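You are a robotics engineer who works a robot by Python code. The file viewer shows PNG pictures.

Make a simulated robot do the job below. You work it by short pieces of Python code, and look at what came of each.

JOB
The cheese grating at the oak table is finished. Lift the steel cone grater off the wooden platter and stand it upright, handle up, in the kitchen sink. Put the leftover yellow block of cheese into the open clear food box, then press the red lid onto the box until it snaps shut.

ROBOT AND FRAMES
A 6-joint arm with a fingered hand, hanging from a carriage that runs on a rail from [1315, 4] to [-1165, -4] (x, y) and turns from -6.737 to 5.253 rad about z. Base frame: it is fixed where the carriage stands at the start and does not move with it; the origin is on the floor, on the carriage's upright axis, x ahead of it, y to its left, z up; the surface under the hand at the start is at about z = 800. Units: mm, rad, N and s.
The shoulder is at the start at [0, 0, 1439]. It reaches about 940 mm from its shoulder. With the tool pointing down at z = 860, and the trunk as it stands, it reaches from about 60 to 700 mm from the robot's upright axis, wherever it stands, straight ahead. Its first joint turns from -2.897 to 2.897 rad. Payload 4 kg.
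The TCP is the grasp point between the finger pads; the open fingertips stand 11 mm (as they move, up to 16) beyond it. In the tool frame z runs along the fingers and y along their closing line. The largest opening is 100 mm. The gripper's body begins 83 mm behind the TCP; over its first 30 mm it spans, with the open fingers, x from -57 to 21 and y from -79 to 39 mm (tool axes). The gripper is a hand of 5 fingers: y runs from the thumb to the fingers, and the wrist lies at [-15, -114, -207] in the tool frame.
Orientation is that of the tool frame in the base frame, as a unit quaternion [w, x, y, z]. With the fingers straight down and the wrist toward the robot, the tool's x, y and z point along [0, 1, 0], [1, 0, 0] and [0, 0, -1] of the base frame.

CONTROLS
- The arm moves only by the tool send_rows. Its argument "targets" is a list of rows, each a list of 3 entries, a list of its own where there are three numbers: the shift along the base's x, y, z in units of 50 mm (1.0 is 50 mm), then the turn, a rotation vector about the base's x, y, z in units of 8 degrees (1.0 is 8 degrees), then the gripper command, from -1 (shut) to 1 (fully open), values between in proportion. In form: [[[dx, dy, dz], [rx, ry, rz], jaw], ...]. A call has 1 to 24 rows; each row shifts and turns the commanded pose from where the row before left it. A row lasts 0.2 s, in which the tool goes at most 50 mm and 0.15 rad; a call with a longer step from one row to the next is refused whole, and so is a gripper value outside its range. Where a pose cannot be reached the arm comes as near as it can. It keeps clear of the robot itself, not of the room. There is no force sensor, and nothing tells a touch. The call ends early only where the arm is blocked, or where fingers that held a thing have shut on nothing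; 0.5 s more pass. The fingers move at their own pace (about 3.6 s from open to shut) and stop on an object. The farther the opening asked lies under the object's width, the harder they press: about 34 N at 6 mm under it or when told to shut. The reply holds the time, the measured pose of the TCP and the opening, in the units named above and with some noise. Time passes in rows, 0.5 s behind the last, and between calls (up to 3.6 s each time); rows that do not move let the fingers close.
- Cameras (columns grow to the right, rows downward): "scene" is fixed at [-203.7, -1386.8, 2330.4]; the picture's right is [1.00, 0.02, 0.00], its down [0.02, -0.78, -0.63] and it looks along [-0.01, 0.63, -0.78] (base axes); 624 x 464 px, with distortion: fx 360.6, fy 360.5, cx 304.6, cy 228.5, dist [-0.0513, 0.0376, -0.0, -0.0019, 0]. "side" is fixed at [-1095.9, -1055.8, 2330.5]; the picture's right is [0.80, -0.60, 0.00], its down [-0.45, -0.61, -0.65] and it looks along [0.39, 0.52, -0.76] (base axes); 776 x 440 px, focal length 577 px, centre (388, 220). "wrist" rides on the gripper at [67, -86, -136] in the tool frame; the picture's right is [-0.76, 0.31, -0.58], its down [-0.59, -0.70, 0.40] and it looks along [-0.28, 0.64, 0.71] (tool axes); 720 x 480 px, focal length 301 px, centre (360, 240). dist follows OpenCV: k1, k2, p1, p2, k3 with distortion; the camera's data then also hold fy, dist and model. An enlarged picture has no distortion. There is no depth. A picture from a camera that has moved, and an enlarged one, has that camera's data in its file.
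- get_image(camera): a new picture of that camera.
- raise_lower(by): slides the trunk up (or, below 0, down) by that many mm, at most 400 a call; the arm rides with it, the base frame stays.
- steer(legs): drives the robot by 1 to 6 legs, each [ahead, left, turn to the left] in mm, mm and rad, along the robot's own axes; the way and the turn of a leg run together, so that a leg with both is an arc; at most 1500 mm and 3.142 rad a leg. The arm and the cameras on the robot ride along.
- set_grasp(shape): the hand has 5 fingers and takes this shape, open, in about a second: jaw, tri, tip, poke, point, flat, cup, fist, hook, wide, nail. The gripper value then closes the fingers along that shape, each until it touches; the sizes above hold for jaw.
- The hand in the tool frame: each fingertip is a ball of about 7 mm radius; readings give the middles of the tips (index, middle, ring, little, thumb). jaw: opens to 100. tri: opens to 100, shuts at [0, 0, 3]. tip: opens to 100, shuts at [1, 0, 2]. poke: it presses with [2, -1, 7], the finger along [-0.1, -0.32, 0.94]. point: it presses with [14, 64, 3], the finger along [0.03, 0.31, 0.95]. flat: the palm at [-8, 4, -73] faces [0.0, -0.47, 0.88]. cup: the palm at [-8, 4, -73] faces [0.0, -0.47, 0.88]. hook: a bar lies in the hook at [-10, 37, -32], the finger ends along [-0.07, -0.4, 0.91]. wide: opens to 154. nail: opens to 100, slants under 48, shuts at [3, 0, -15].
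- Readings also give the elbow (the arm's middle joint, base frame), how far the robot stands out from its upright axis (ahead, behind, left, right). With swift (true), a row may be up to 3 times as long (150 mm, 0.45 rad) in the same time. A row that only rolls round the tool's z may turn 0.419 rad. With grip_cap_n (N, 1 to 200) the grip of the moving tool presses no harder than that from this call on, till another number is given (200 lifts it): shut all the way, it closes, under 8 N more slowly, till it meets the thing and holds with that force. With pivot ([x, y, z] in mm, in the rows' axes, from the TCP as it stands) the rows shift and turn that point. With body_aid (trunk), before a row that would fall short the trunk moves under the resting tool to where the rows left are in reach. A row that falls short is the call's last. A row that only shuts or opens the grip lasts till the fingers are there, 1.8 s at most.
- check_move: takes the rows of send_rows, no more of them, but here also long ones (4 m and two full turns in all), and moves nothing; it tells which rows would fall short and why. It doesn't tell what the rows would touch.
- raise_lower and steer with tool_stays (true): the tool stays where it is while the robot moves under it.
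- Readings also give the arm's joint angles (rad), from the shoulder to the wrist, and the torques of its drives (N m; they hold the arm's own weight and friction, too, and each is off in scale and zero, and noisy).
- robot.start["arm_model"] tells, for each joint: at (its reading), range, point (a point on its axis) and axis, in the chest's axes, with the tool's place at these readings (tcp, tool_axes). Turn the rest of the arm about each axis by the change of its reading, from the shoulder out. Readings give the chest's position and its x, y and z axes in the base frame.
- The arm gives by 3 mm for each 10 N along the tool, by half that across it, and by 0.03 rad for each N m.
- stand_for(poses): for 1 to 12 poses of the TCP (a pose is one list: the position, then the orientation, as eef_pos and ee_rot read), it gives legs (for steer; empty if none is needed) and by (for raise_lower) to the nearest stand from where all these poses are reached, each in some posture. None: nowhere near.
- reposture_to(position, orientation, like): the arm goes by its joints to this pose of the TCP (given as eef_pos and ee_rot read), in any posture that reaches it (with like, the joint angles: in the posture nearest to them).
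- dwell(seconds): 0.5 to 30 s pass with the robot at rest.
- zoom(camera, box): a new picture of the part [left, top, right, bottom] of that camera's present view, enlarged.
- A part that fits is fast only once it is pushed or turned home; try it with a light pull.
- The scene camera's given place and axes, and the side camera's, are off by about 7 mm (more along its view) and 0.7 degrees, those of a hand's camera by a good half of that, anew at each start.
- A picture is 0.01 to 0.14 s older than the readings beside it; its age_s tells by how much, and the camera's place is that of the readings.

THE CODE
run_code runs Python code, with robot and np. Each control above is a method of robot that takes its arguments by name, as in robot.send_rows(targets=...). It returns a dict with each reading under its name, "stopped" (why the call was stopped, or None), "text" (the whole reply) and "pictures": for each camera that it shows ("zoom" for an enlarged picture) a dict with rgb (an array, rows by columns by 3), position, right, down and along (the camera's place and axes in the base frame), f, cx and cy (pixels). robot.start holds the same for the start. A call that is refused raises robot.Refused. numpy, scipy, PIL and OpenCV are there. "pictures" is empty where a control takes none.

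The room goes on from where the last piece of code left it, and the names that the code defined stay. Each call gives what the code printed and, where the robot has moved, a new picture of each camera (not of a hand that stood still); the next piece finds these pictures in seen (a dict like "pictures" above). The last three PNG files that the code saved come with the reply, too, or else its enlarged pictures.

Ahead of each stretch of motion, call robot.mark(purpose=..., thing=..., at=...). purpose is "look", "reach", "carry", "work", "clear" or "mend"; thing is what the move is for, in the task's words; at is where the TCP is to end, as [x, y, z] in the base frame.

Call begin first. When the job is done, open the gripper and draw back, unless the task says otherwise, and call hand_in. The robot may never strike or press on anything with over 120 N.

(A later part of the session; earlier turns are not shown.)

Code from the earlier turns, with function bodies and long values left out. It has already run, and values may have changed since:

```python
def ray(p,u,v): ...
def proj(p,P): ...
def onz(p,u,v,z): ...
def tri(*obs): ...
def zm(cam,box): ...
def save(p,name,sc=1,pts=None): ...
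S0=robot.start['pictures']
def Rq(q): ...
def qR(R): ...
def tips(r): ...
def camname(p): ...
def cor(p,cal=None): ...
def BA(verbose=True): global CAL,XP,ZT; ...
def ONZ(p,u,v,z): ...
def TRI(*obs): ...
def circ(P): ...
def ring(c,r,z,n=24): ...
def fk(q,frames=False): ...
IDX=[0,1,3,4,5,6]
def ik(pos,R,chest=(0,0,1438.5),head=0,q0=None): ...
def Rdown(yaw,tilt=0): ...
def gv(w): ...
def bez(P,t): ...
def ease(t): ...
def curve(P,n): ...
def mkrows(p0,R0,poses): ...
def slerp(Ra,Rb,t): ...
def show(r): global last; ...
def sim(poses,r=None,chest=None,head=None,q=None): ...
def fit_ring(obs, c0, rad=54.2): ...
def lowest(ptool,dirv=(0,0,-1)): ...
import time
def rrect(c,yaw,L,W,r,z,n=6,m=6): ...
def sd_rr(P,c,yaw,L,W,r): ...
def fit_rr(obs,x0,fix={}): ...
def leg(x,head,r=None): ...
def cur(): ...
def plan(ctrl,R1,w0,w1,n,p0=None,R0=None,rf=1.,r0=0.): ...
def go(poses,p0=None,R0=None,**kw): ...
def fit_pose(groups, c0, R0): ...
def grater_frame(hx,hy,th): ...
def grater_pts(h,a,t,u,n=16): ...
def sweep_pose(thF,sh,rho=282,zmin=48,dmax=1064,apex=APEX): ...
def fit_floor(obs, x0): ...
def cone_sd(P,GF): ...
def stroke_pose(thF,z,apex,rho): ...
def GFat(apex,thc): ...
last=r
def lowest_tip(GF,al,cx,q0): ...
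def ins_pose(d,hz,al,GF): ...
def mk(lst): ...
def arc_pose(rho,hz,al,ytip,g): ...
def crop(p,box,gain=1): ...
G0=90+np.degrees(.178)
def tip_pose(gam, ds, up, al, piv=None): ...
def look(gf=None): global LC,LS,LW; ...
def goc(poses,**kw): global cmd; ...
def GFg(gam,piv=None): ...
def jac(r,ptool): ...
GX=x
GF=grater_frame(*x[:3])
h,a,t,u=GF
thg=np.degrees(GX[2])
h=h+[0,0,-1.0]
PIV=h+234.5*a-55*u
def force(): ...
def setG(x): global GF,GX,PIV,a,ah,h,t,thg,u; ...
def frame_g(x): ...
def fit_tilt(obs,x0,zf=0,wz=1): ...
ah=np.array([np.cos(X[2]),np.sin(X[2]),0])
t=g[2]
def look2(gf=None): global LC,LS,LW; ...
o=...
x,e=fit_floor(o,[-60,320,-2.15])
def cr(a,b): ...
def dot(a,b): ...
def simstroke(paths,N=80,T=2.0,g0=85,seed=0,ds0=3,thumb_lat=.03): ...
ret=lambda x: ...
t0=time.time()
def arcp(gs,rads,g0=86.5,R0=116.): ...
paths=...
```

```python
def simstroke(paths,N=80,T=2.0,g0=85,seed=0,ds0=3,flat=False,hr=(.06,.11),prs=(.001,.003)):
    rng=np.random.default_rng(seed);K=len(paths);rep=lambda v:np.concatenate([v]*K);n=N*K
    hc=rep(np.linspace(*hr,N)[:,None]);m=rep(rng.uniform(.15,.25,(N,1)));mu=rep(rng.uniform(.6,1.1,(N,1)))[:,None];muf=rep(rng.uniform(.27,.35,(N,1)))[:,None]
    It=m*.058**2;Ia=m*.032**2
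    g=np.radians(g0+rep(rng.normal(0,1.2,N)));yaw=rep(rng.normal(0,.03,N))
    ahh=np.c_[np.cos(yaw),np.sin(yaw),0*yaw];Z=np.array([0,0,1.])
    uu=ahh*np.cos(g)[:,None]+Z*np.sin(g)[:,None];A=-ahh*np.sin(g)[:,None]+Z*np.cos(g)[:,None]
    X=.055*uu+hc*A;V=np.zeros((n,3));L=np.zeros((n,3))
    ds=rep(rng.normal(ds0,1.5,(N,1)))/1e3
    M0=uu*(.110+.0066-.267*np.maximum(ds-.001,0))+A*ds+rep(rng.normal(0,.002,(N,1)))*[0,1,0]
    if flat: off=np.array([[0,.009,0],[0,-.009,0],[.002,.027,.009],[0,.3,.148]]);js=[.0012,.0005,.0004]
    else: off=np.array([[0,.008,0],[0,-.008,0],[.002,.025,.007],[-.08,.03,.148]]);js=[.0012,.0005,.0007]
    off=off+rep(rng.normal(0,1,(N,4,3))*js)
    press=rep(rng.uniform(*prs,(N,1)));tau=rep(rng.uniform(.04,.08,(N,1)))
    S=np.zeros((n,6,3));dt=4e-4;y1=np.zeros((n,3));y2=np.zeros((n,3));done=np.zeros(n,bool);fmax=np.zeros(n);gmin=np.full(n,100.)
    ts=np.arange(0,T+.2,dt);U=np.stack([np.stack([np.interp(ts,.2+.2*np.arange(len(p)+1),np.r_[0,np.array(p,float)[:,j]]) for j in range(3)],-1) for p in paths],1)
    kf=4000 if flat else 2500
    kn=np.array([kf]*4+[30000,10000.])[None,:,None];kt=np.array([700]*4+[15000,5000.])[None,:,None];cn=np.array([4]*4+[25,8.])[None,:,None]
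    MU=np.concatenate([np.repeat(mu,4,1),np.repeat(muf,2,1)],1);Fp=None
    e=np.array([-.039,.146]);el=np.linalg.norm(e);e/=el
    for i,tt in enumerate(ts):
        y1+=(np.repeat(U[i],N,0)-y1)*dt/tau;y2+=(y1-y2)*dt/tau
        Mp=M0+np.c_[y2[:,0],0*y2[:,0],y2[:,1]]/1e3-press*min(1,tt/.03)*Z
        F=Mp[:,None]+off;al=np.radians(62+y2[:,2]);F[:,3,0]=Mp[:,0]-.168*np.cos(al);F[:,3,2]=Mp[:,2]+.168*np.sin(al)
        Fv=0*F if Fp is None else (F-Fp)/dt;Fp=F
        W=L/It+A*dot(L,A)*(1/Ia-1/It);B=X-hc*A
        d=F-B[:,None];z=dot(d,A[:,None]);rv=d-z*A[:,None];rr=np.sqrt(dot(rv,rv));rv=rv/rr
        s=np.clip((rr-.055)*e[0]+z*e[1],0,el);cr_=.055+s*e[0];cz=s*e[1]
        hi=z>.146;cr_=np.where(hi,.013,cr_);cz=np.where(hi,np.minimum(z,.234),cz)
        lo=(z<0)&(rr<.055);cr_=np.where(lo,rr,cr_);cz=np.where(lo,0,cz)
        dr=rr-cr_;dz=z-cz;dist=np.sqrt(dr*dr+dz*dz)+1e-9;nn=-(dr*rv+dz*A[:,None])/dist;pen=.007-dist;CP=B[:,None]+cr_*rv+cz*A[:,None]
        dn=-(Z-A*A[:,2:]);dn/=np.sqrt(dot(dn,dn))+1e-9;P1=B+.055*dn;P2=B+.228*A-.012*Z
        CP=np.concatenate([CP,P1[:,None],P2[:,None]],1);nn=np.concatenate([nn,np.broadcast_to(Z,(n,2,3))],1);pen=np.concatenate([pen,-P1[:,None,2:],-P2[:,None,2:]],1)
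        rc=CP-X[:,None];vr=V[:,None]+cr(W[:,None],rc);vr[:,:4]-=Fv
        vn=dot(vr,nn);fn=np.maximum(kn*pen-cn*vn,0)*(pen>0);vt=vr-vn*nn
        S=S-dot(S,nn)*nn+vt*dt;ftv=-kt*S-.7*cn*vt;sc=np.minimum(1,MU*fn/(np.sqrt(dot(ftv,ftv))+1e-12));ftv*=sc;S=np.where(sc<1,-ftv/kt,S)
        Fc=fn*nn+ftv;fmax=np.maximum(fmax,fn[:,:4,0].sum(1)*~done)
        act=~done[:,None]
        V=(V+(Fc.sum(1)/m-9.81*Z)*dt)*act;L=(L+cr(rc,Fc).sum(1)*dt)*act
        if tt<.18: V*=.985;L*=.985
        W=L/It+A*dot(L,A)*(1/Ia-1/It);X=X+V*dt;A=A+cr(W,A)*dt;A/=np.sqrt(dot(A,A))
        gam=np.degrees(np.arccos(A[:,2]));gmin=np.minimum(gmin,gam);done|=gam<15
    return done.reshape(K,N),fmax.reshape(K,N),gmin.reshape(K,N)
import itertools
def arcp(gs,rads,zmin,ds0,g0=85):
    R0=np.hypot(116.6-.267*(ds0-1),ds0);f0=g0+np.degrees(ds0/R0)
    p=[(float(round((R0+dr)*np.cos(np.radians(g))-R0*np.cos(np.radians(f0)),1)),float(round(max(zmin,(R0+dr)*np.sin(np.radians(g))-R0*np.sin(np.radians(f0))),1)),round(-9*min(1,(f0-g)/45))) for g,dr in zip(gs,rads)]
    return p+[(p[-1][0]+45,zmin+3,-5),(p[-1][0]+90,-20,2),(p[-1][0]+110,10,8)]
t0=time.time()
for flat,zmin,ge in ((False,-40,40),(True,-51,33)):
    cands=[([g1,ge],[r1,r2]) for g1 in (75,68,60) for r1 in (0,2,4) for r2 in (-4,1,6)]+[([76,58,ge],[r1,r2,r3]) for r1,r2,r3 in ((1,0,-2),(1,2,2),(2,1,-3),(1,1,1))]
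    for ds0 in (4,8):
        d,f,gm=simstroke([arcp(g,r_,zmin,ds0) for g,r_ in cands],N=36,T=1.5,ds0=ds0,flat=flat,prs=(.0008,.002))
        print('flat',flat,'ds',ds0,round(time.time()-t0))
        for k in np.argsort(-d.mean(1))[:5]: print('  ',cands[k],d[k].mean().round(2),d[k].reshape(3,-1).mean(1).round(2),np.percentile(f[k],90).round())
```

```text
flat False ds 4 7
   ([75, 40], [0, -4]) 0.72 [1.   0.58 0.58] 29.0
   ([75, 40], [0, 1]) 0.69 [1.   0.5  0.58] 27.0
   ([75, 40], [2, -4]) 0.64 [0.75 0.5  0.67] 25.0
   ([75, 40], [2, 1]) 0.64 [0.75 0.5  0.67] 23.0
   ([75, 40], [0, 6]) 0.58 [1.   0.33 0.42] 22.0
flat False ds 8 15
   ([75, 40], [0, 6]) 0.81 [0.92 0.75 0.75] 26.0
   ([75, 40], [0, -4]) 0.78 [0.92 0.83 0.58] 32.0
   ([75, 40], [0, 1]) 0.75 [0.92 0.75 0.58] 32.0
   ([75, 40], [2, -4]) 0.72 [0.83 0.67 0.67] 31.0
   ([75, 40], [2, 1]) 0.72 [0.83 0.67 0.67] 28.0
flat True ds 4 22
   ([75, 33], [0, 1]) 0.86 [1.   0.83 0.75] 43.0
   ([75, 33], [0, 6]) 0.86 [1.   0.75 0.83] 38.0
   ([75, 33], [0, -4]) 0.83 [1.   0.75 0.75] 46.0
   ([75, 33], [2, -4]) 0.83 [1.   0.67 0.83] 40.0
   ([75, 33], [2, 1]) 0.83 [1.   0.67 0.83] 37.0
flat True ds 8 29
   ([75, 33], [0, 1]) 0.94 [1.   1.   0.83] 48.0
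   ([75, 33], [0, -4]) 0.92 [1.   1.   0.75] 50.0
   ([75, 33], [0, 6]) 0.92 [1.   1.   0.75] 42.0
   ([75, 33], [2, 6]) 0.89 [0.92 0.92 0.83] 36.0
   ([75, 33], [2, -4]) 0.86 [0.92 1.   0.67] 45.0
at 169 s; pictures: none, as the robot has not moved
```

```python
M=np.array([-5,100,-22.])
R1=Rdown(thg+180,-52);m=h+232*a+(62+35)*u;p1=m-R1.apply(M);print(m,p1)
robot.mark(purpose='mend',thing='steel cone grater (tip it upright on the floor)',at=p1.round().tolist())
dx=-325-last['robot x, y, heading'][0]
cmd=cur()
poses=[(p,R,1) for p,R,_ in plan([cmd[0]+[30,10,70],p1-[dx,0,0]],R1,0,0,14,*cmd)]
sim(poses[1::3]);print([round(cone_sd(R.apply(np.array(last['fingertips']))+p,GF).min()) for p,R,_ in poses])
r=goc(poses)
r=robot.set_grasp(shape='flat');show(r)
assert tips(r)[:,2].min()>130
r=robot.steer(legs=[leg(-325,last['robot x, y, heading'][2])]);show(r);cmd=cur()
T=tips(r);print('s',(T-h)@a,'lat',(T-h)@t,'up',(T-h)@u)
look2(GF)
```

```text
[-180.018  145.53   146.546] [-222.3     78.727  211.802]
[-159.   87.  146.] [ 1.66  0.13  0.    0.03 -0.19 -0.36  0.41] 5.9 [-83.  25. 685.] [-72.  44. 356.]
[-142.   89.  172.] [ 1.47  0.2   0.    0.03 -0.16 -0.47  0.32] 24.8 [-68.  51. 691.] [-39.  81. 365.]
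[-113.   88.  196.] [ 1.31  0.28  0.    0.03 -0.08 -0.6   0.11] 37.5 [-55.  82. 701.] [ -7. 126. 377.]
[-81.  83. 209.] [ 1.21  0.33  0.    0.03  0.02 -0.68 -0.15] 39.3 [-51. 105. 708.] [ 10. 158. 388.]
[-61.  79. 212.] [ 1.16  0.34  0.    0.03  0.1  -0.69 -0.33] 37.2 [-52. 114. 711.] [ 14. 171. 393.]
[58, 61, 65, 74, 84, 93, 103, 112, 120, 127, 132, 136, 139, 141]
{'stopped': None, 'time_s': 172.1, 'eef_pos': [-61.6, 81.6, 210.5], 'ee_rot': [-0.108, 0.225, 0.869, -0.427], 'grip_width': 153.7, 'fingertips': [[6.1, 81.9, -20.3], [-11.0, 84.7, -15.3], [-26.3, 84.9, -19.7], [-46.6, 75.3, -41.9], [0.1, -85.7, -14.4]], 'joint angles': [1.131, -0.086, 0.0, 0.922, 0.145, -1.089, -0.365], 'joint torques': [-2.53, 2.22, -0.33, 3.36, 0.11, -0.42, 0.08], 'elbow': [-162.2, 4.9, 672.3], 'robot x, y, heading': [-163.4, -0.8, 1.956], 'chest position': [-164.5, 0.2, 1047.6]}
{'stopped': None, 'time_s': 173.0, 'eef_pos': [-62.0, 81.3, 210.5], 'ee_rot': [-0.108, 0.225, 0.869, -0.427], 'grip_width': 93.1, 'fingertips': [[11.7, 90.4, -25.4], [-11.6, 100.5, -19.8], [-32.5, 93.7, -24.7], [-53.5, 72.3, -38.4], [54.1, 48.0, -43.3]], 'joint angles': [1.129, -0.086, 0.0, 0.922, 0.145, -1.089, -0.363], 'joint torques': [-1.63, 2.94, -0.36, 3.29, 0.04, -0.25, -0.02], 'elbow': [-159.3, 1.7, 674.3], 'robot x, y, heading': [-163.4, -0.8, 1.956], 'chest position': [-164.6, -0.1, 1047.6]}
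{'stopped': None, 'time_s': 174.9, 'eef_pos': [-221.9, 79.8, 211.0], 'ee_rot': [-0.108, 0.225, 0.869, -0.427], 'grip_width': 93.1, 'fingertips': [[11.3, 91.8, -27.1], [-11.0, 101.9, -21.8], [-33.0, 92.4, -26.6], [-55.3, 72.3, -37.2], [39.4, 55.3, -44.5]], 'joint angles': [1.133, -0.087, 0.0, 0.925, 0.147, -1.091, -0.367], 'joint torques': [-1.95, 2.7, -0.29, 3.35, -0.01, -0.31, -0.02], 'elbow': [-320.2, 3.7, 673.9], 'robot x, y, heading': [-323.8, 0.9, 1.954], 'chest position': [-325.4, -1.3, 1046.8]}
s [233.603 229.752 233.681 241.593 248.918] lat [-15.942   6.415  28.361  50.547 -44.247] up [105.229  94.611 104.622 126.042 142.496]
at 175 s; pictures: scene, wrist, side, a.png, b.png, c.png
```

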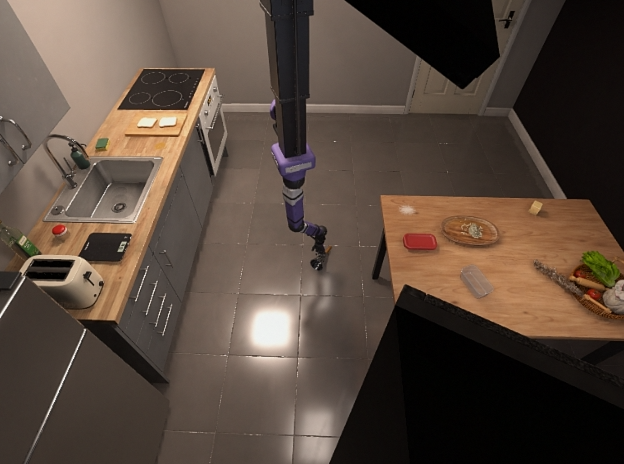

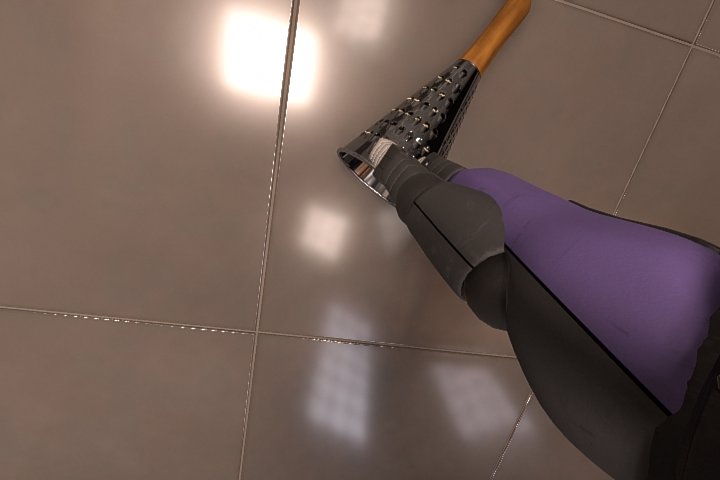

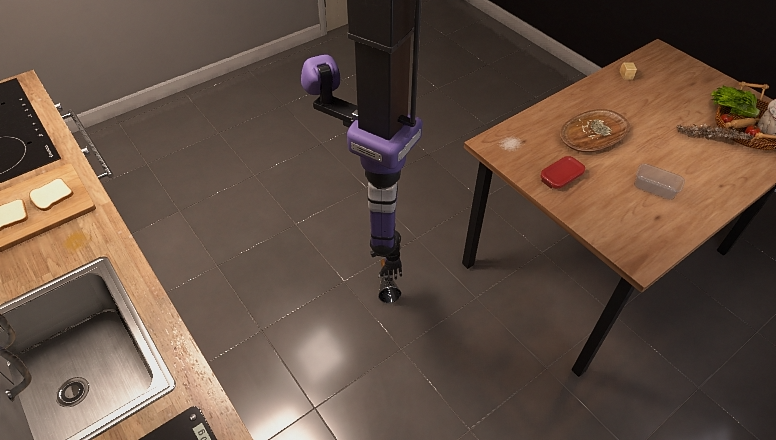

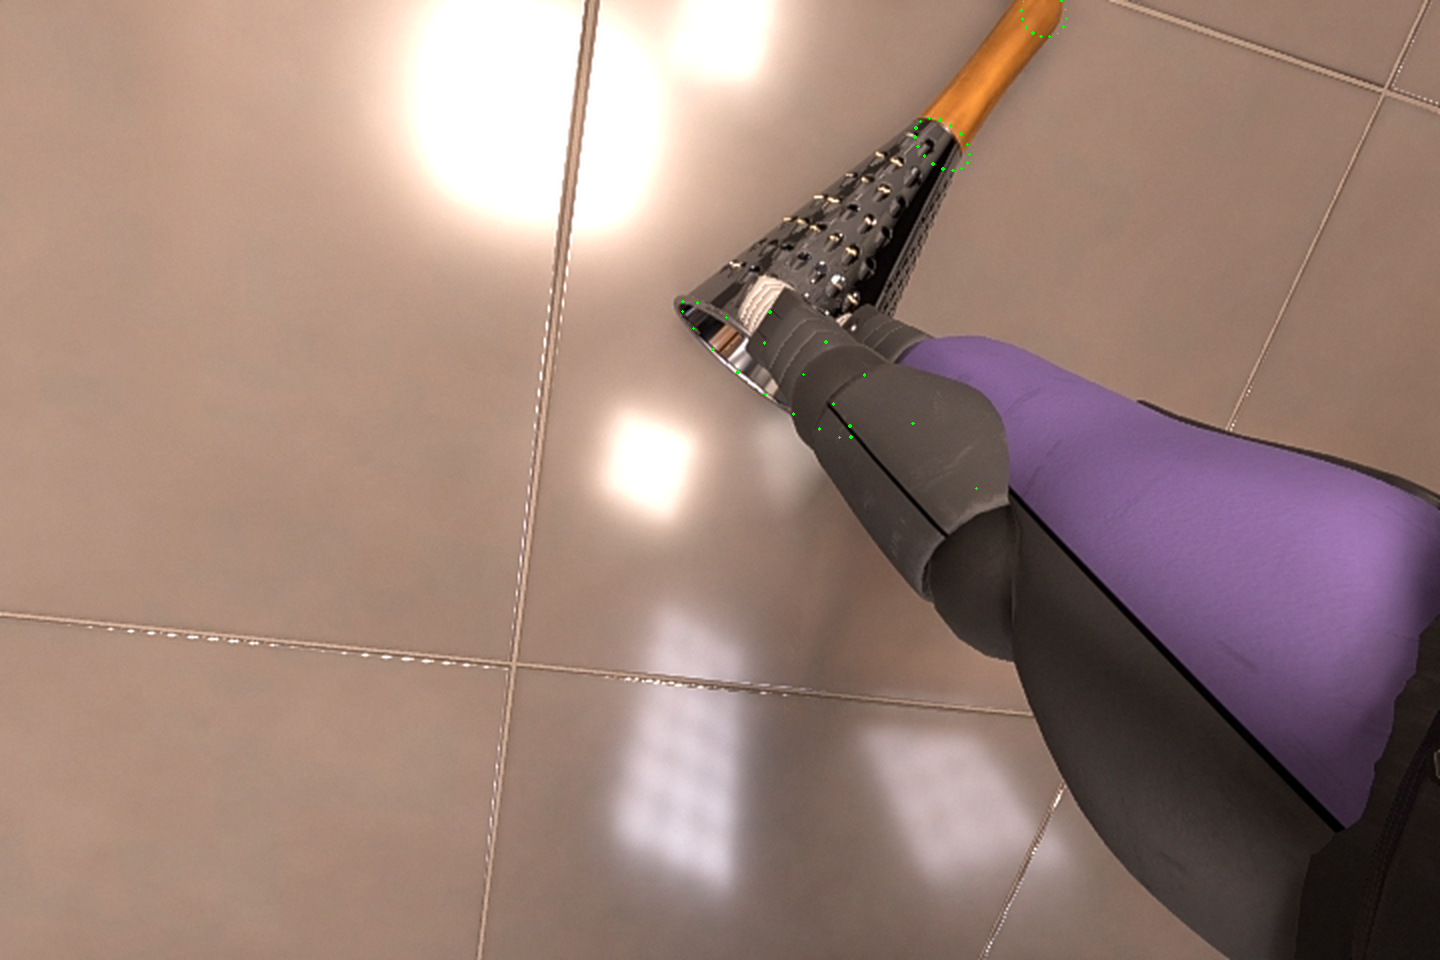

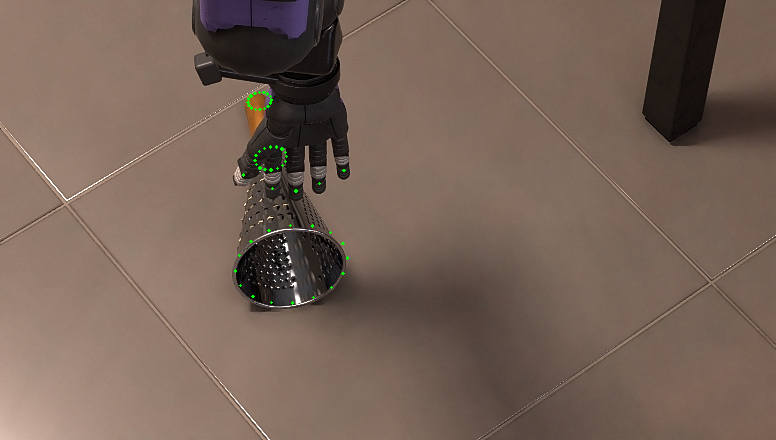

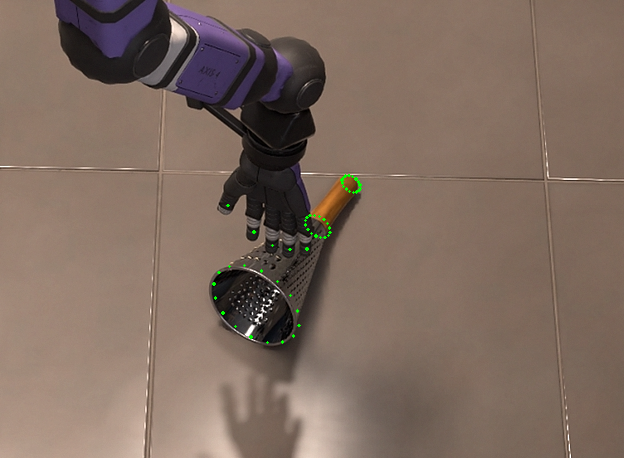

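```python
import inspect
_old=np.array
def simone(paths,**kw):
    # same model, one finger: swap the finger layout
    g=dict(simstroke.__globals__)
    class NP:
        def __getattr__(s,k): return getattr(np,k)
        def array(s,x,*a_,**k_):
            if isinstance(x,list) and x==[[0,.009,0],[0,-.009,0],[.002,.027,.009],[0,.3,.148]]: x=[[0,0,.0006],[.002,-.022,.011],[.002,.022,.011],[0,.3,.148]]
            return np.array(x,*a_,**k_)
    g['np']=NP()
    import types
    return types.FunctionType(simstroke.__code__,g,'s',simstroke.__defaults__)(paths,flat=True,**kw)
for g0 in (88,84):
  cands=[([g1,ge],[r1,r2]) for g1 in (80,75,68) for ge in (35,) for r1 in (-1,0,1.5) for r2 in (-4,1,6)]+[([80,65,35],[0,0,0]),([76,58,35],[0,0,-2]),([50,33],[3,-3]),([75,48,33],[0,1,-3])]
  for ds0 in (3,6):
    d,f,gm=simone([arcp(g,r_,-48,ds0,g0) for g,r_ in cands],N=36,T=1.5,ds0=ds0,g0=g0,prs=(.0015,.003))
    print(g0,'ds',ds0)
    for k in np.argsort(-d.mean(1))[:5]: print('  ',cands[k],d[k].mean().round(2),d[k].reshape(3,-1).mean(1).round(2),np.percentile(f[k],90).round())
o2=[(LW,'rim',u_/2,v_/2) for u_,v_ in [(678,300),(700,302),(735,324),(690,327),(735,370),(780,404)]]+[(LW,'end',520,6),(LS,'rim',234,272),(LS,'rim',290,229),(LS,'rim',344,263),(LS,'rim',290,307)]
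x,e=fit_floor(o+o2,GX[:3]);print(x,np.degrees(x[2]),e)
x,e=fit_floor(o2,GX[:3]);print(x,np.degrees(x[2]),e)
```

```text
88 ds 3
   ([80, 35], [0, 6]) 0.53 [0.75 0.42 0.42] 28.0
   ([80, 35], [1.5, 6]) 0.53 [0.67 0.42 0.5 ] 28.0
   ([75, 35], [1.5, 6]) 0.5 [0.75 0.33 0.42] 23.0
   ([75, 35], [1.5, 1]) 0.5 [0.75 0.33 0.42] 26.0
   ([75, 35], [0, -4]) 0.47 [0.67 0.33 0.42] 28.0
88 ds 6
   ([80, 35], [1.5, 6]) 0.69 [0.75 0.75 0.58] 28.0
   ([75, 35], [0, 1]) 0.64 [0.75 0.75 0.42] 28.0
   ([75, 35], [1.5, -4]) 0.64 [0.75 0.75 0.42] 28.0
   ([75, 35], [1.5, 6]) 0.64 [0.83 0.58 0.5 ] 25.0
   ([75, 35], [1.5, 1]) 0.61 [0.75 0.67 0.42] 28.0
84 ds 3
   ([80, 35], [0, 6]) 0.58 [0.75 0.42 0.58] 28.0
   ([80, 35], [1.5, 6]) 0.56 [0.75 0.42 0.5 ] 26.0
   ([75, 35], [1.5, 1]) 0.56 [0.75 0.33 0.58] 25.0
   ([80, 35], [1.5, 1]) 0.53 [0.75 0.42 0.42] 28.0
   ([75, 35], [0, 1]) 0.53 [0.75 0.33 0.5 ] 27.0
84 ds 6
   ([80, 35], [0, 6]) 0.75 [0.83 0.83 0.58] 28.0
   ([80, 35], [1.5, 6]) 0.72 [0.83 0.75 0.58] 28.0
   ([75, 35], [0, -4]) 0.69 [0.75 0.83 0.5 ] 28.0
   ([75, 35], [1.5, -4]) 0.67 [0.83 0.75 0.42] 28.0
   ([75, 35], [-1, 1]) 0.67 [0.75 0.75 0.5 ] 28.0
[-79.634 330.785  -2.071   0.577] -118.64246333015366 3.2
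[-80.222 330.665  -2.072  -1.281] -118.72085305484424 0.9
at 175 s; pictures: none, as the robot has not moved
```

```python
setG(np.array([-80,330.7,-2.0715,0]))
r=robot.steer(legs=[leg(-248,last['robot x, y, heading'][2])],tool_stays=True);show(r);cmd=cur()
M=np.array(r['fingertips'][1])
def fpose(m,al): 
    R=Rdown(thg+180,-al);return m-R.apply(M),R,1
p1,R1,_=fpose(h+229.5*a+70*u,61)
poses=[(p,R,1) for p,R,_ in plan([p1],R1,0,0,5,*cmd)]
sim(poses[-1:]+[fpose(h+229.5*a+55*u,61)])
r=goc(poses)
T=tips(r);print('s',(T-h)@a,'lat',(T-h)@t,'up',(T-h)@u)
free=np.array(last['joint torques'])[IDX]
def look3(gf):
    global LW,LS,LC
    c=gf[0]+190*gf[1]+[0,0,30];su,sv=proj(cor(S0['side']),c)[0];cu,cv_=proj(cor(S0['scene']),c)[0]
    LW=robot.get_image(camera='wrist')['pictures']['wrist'];LS=zm('side',[su-45,sv-36,su+45,sv+36]);LC=zm('scene',[cu-30,cv_-23,cu+30,cv_+23])
    pts=np.r_[grater_pts(*gf),tips(last)]
    save(cor(crop(LW,(0,0,720,480),1.4)),'a.png',2,pts);save(cor(crop(LS,(0,0,776,440),1.8)),'b.png',1.5,pts);save(cor(crop(LC,(0,0,624,458),1.8)),'c.png',1.5,pts)
look3(GF)
```

```text
{'stopped': None, 'time_s': 177.4, 'eef_pos': [-224.0, 78.8, 210.5], 'ee_rot': [-0.108, 0.225, 0.869, -0.427], 'grip_width': 93.1, 'fingertips': [[11.3, 91.8, -27.1], [-11.0, 101.9, -21.8], [-33.0, 92.4, -26.6], [-55.3, 72.3, -37.2], [39.4, 55.3, -44.5]], 'joint angles': [0.881, -0.208, 0.0, 1.038, 0.005, -1.096, 0.003], 'joint torques': [-1.9, 0.59, -0.29, 3.26, -0.09, -0.29, -0.05], 'elbow': [-271.7, -35.0, 676.1], 'robot x, y, heading': [-249.3, -1.2, 1.955], 'chest position': [-250.7, -1.1, 1048.3]}
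[-225.   89.  198.] [ 0.87  0.01  0.    0.67 -0.02 -1.09  0.03] 0.0 [-232.   35.  677.] [-152.  192.  398.]
[-226.   86.  183.] [ 0.86  0.1   0.    0.44 -0.01 -0.97  0.03] 0.0 [-216.   66.  683.] [-153.  189.  384.]
{'stopped': None, 'time_s': 178.9, 'eef_pos': [-225.7, 88.3, 197.4], 'ee_rot': [-0.127, 0.215, 0.834, -0.492], 'grip_width': 93.1, 'fingertips': [[11.3, 91.8, -27.1], [-11.0, 101.9, -21.8], [-33.0, 92.4, -26.6], [-55.3, 72.3, -37.2], [39.4, 55.3, -44.5]], 'joint angles': [0.866, 0.005, 0.0, 0.677, -0.019, -1.105, 0.037], 'joint torques': [-2.45, 3.73, -0.24, 2.21, -0.12, -0.55, -0.01], 'elbow': [-233.5, 33.1, 679.5], 'robot x, y, heading': [-249.2, -1.2, 1.955], 'chest position': [-250.6, -1.0, 1048.3]}
s [232.313 230.141 232.498 237.044 241.732] lat [-22.494  -0.196  21.805  44.109 -50.593] up [ 80.292  69.09   79.467 101.727 119.616]
at 179 s; pictures: scene, wrist, side, a.png, b.png, c.png
```

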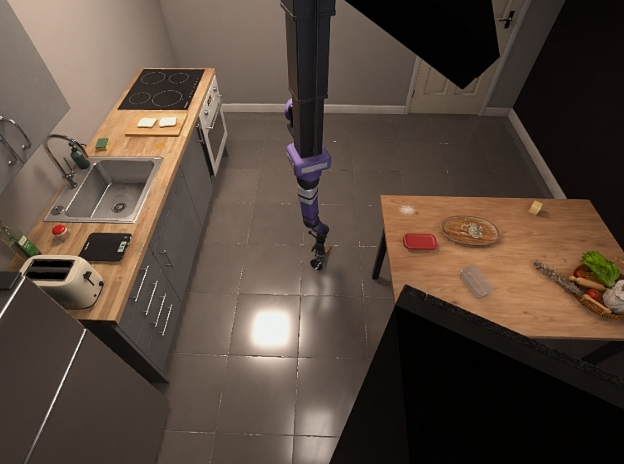

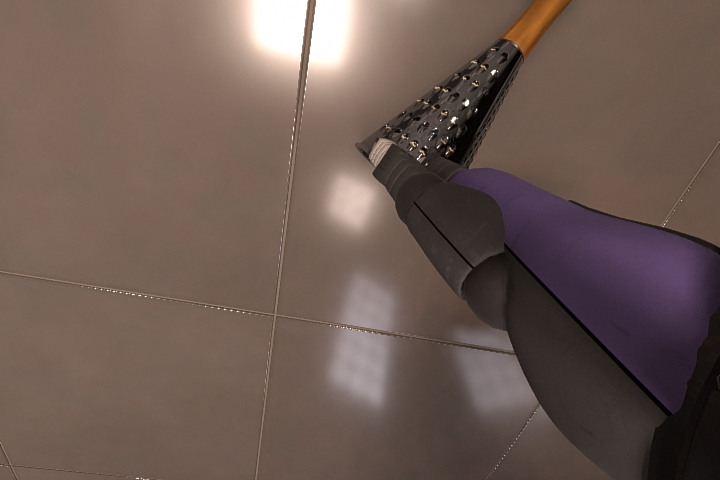

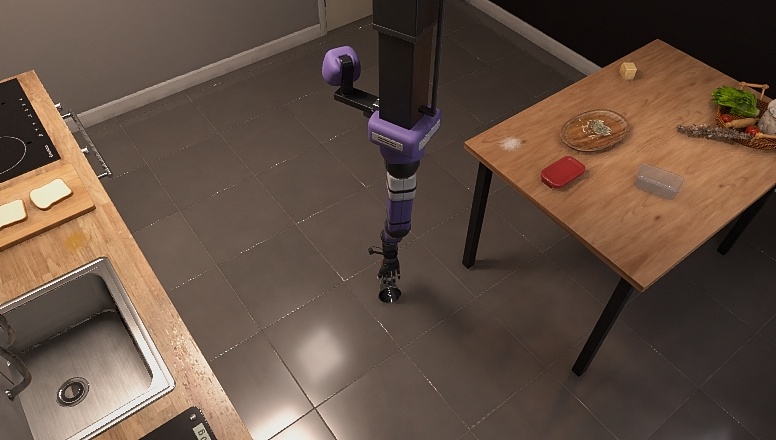

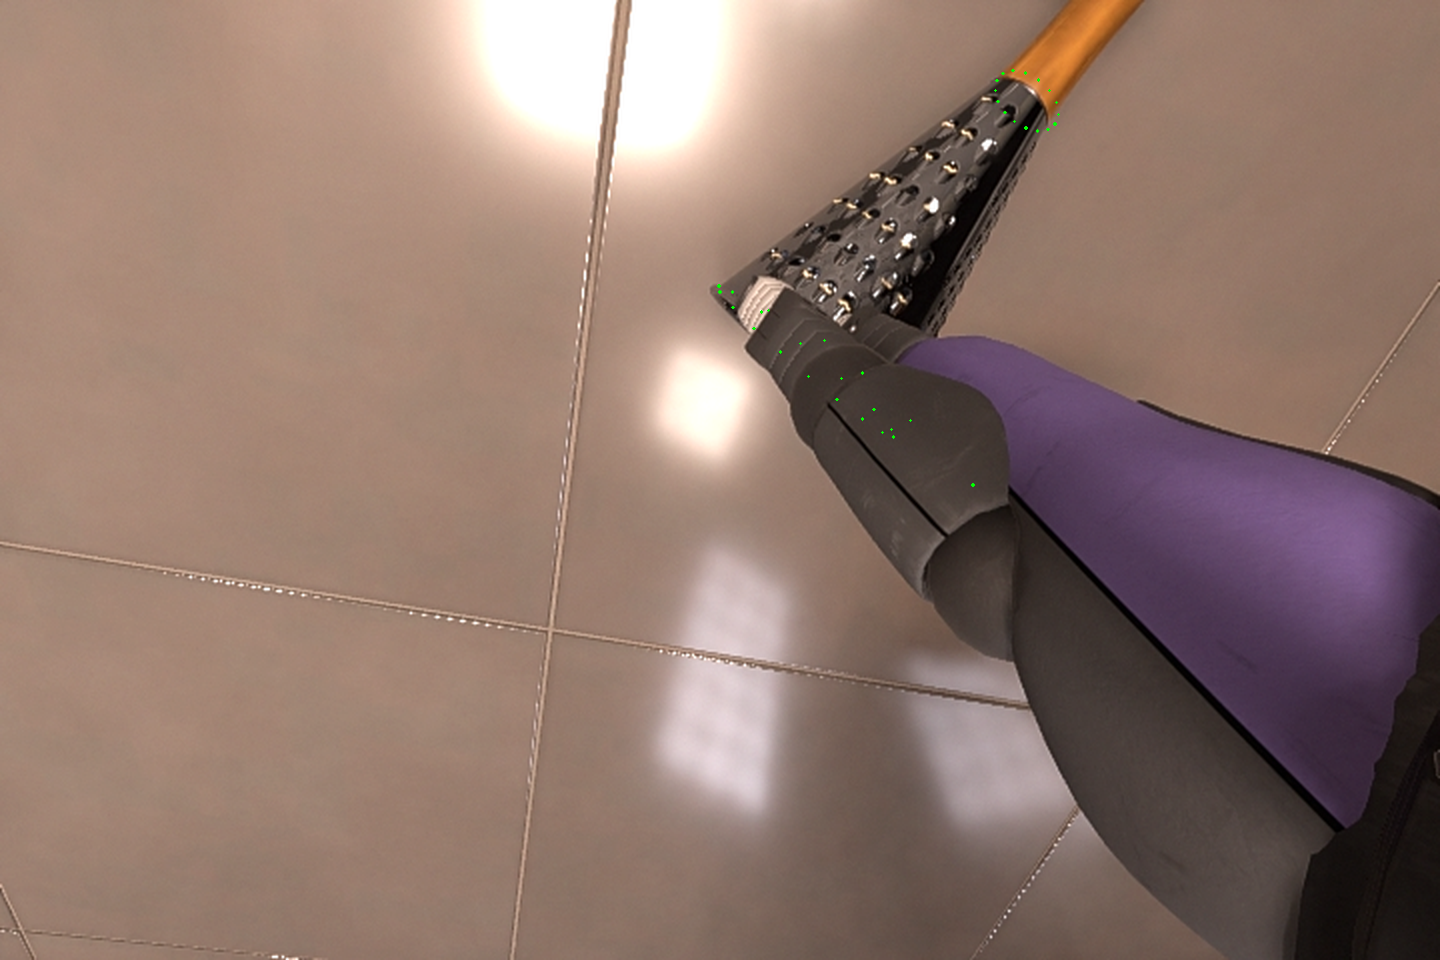

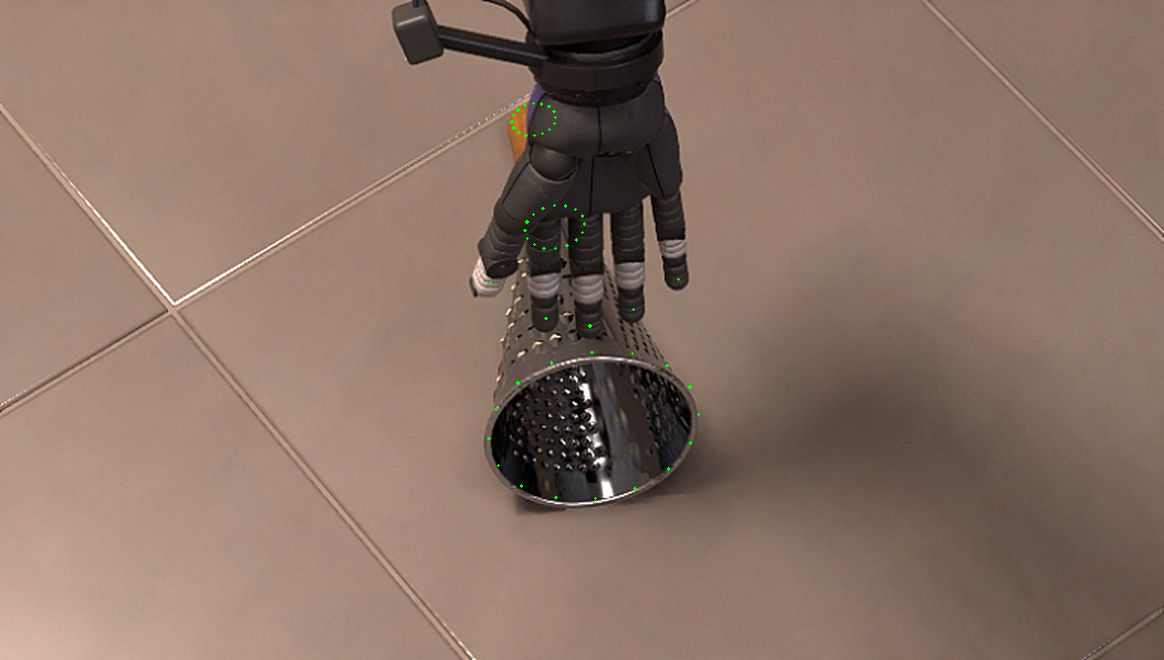

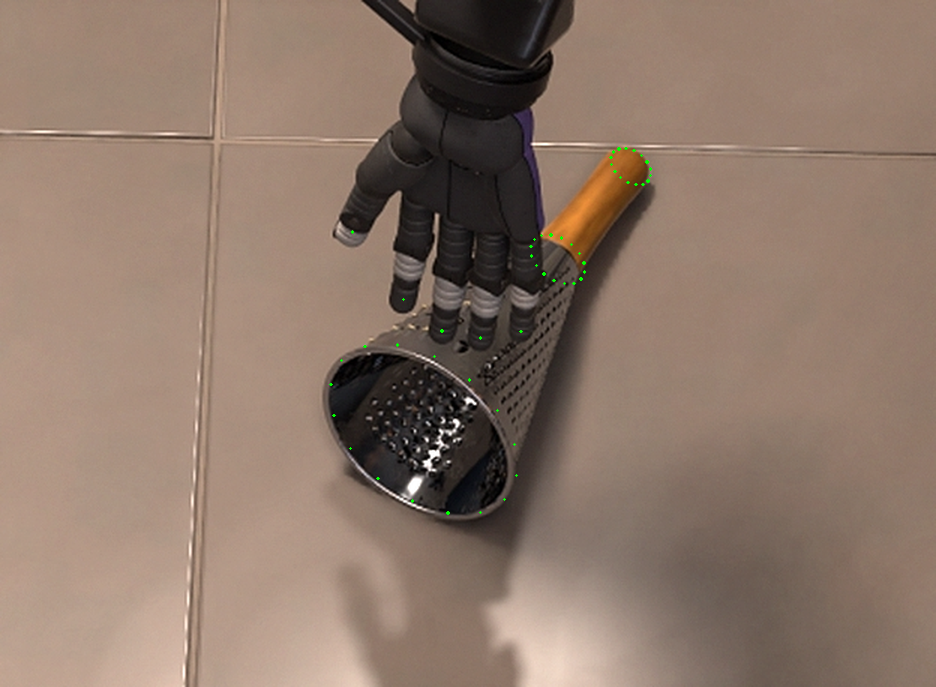

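```python
pc,Rc=cmd
poses=[(pc+a*1.2-t*.4-u*d,Rc,1) for d in (4,8,11,13,14.5)]
r=goc(poses);print(cmd[0]);force()
T=tips(r);print('s',(T-h)@a,'lat',(T-h)@t,'up',(T-h)@u)
look3(GF)
```

```text
{'stopped': None, 'time_s': 180.2, 'eef_pos': [-226.7, 87.9, 183.4], 'ee_rot': [-0.126, 0.216, 0.836, -0.488], 'grip_width': 93.1, 'fingertips': [[11.3, 91.8, -27.1], [-11.7, 101.6, -21.8], [-33.0, 92.4, -26.6], [-55.3, 72.3, -37.2], [39.4, 55.3, -44.5]], 'joint angles': [0.862, 0.077, 0.0, 0.501, -0.016, -0.988, 0.037], 'joint torques': [-2.19, 2.19, -0.35, 0.54, -0.17, -0.18, 0.01], 'elbow': [-220.0, 56.5, 680.8], 'robot x, y, heading': [-249.2, -1.2, 1.955], 'chest position': [-250.6, -0.7, 1048.5]}
[-227.147   85.546  184.026]
force out 0.5 lat 0.2 down 8.8
s [230.141 228.079 230.358 235.132 239.901] lat [-23.091  -0.089  21.208  43.501 -51.21 ] up [ 67.102  56.158  66.288  88.512 106.328]
at 180 s; pictures: scene, wrist, side, a.png, b.png, c.png
```

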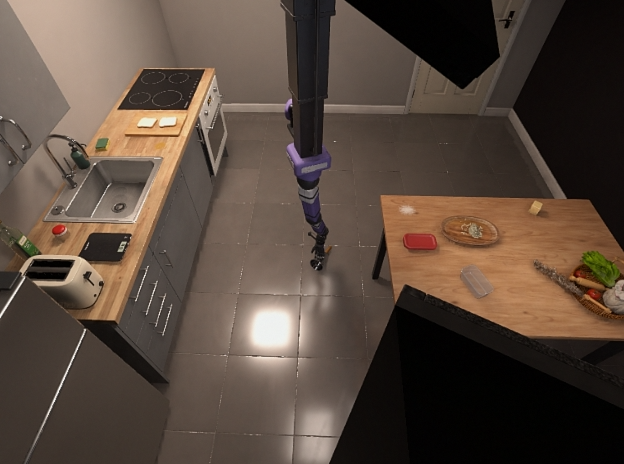

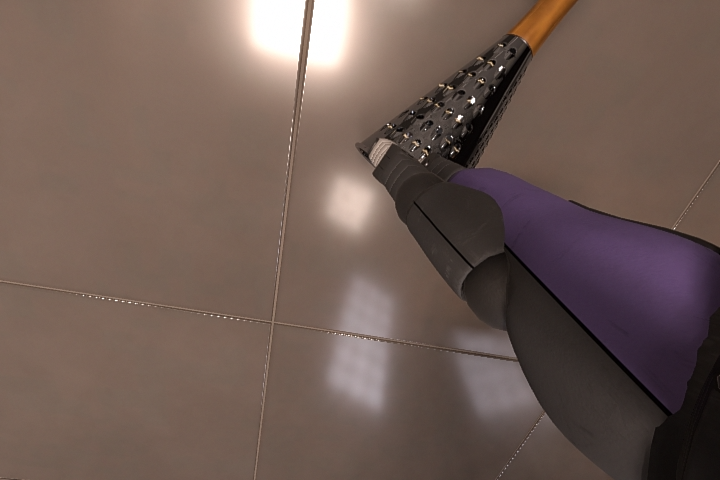

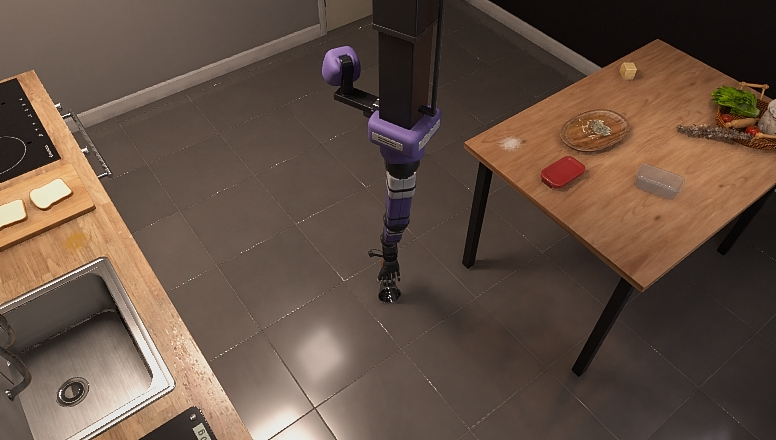

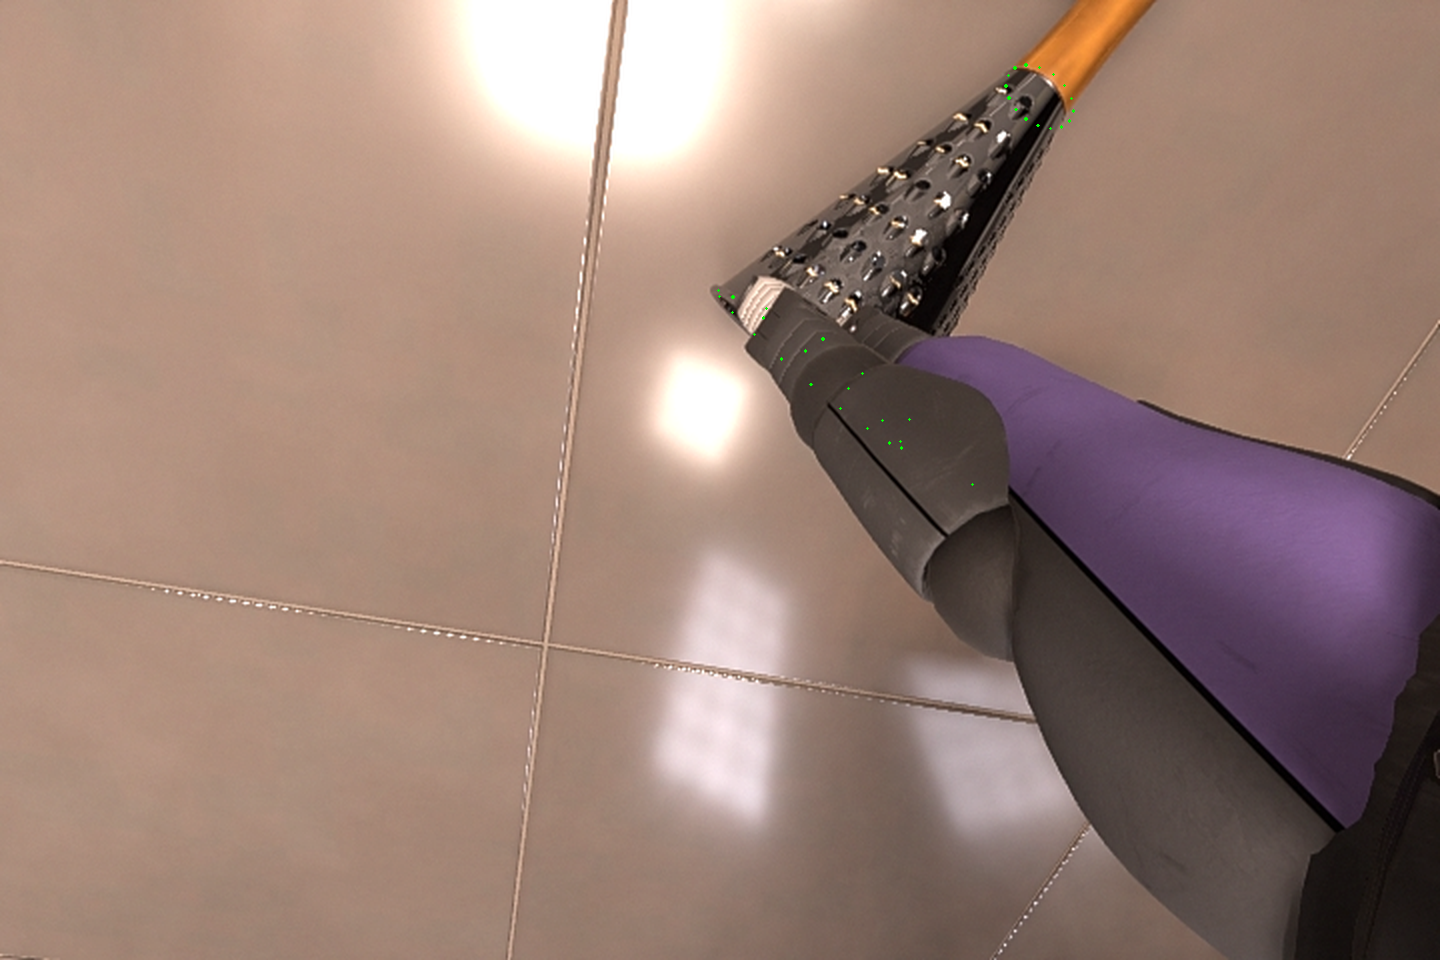

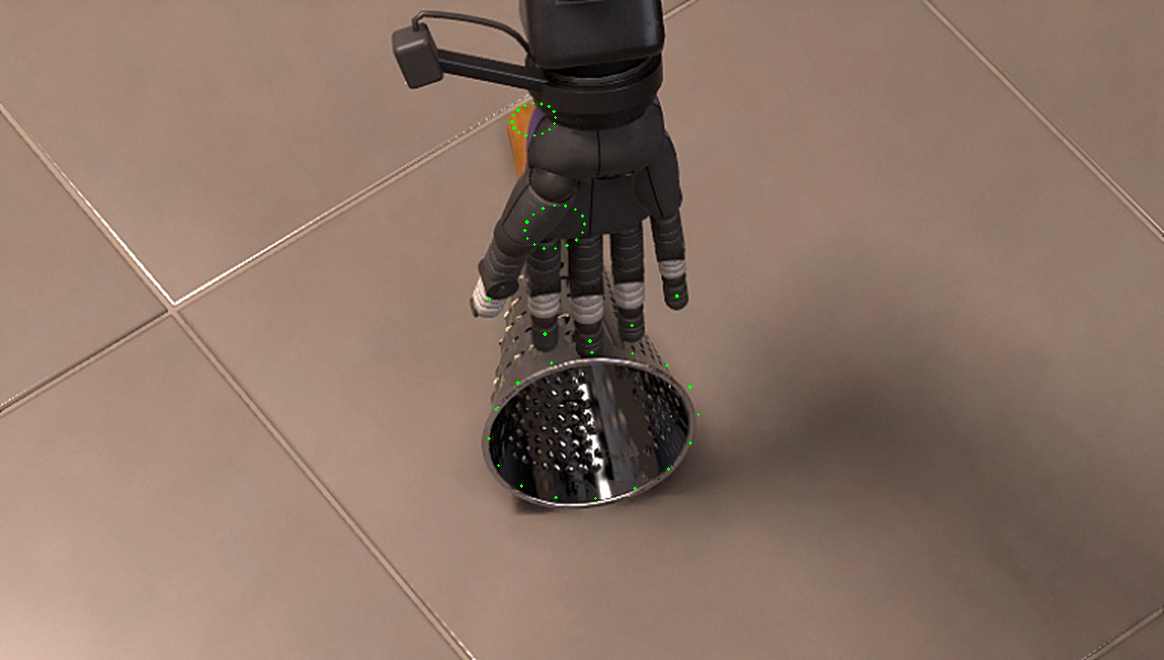

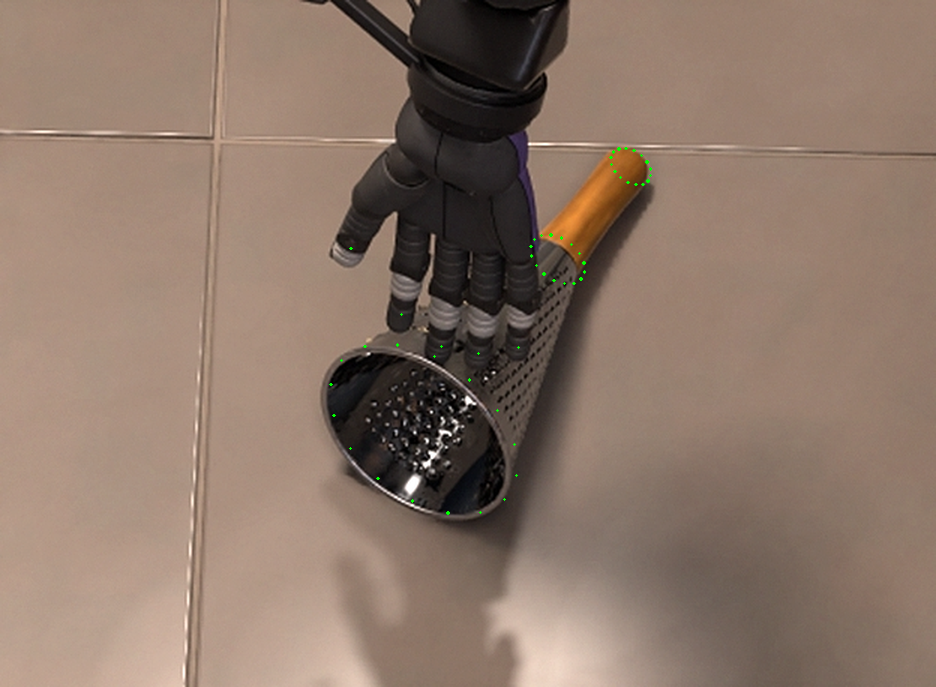

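```python
pc,Rc=cmd
poses=[(pc+ah*d+[0,0,dz],Rc,1) for d,dz in ((1.5,-1),(4,-2),(8,-2.3),(12,-2),(16,-1.3),(19,-0.7))]
r=goc(poses);print(cmd[0]);force()
T=tips(r);print('tip from foot',(T[1]-PIV)@ah,(T[1]-PIV)@t,T[1][2])
look3(GFg(G0-7))
```

```text
{'stopped': None, 'time_s': 181.8, 'eef_pos': [-232.6, 74.2, 182.6], 'ee_rot': [-0.123, 0.216, 0.84, -0.482], 'grip_width': 93.1, 'fingertips': [[11.3, 91.8, -27.1], [-10.9, 104.2, -25.6], [-33.0, 92.4, -26.6], [-55.3, 72.3, -37.2], [39.4, 55.3, -44.5]], 'joint angles': [0.862, 0.0, 0.0, 0.609, -0.012, -1.004, 0.031], 'joint torques': [-1.65, 0.44, -0.36, -0.48, -0.3, -0.89, -0.01], 'elbow': [-231.9, 34.3, 673.6], 'robot x, y, heading': [-249.2, -1.2, 1.955], 'chest position': [-250.4, 0.6, 1047.0]}
[-236.268   68.879  183.326]
force out 2.5 lat 0.6 down 8.4
tip from foot -16.95818723356412 0.4174814642759353 105.60405337953343
at 183 s; pictures: scene, wrist, side, a.png, b.png, c.png
```

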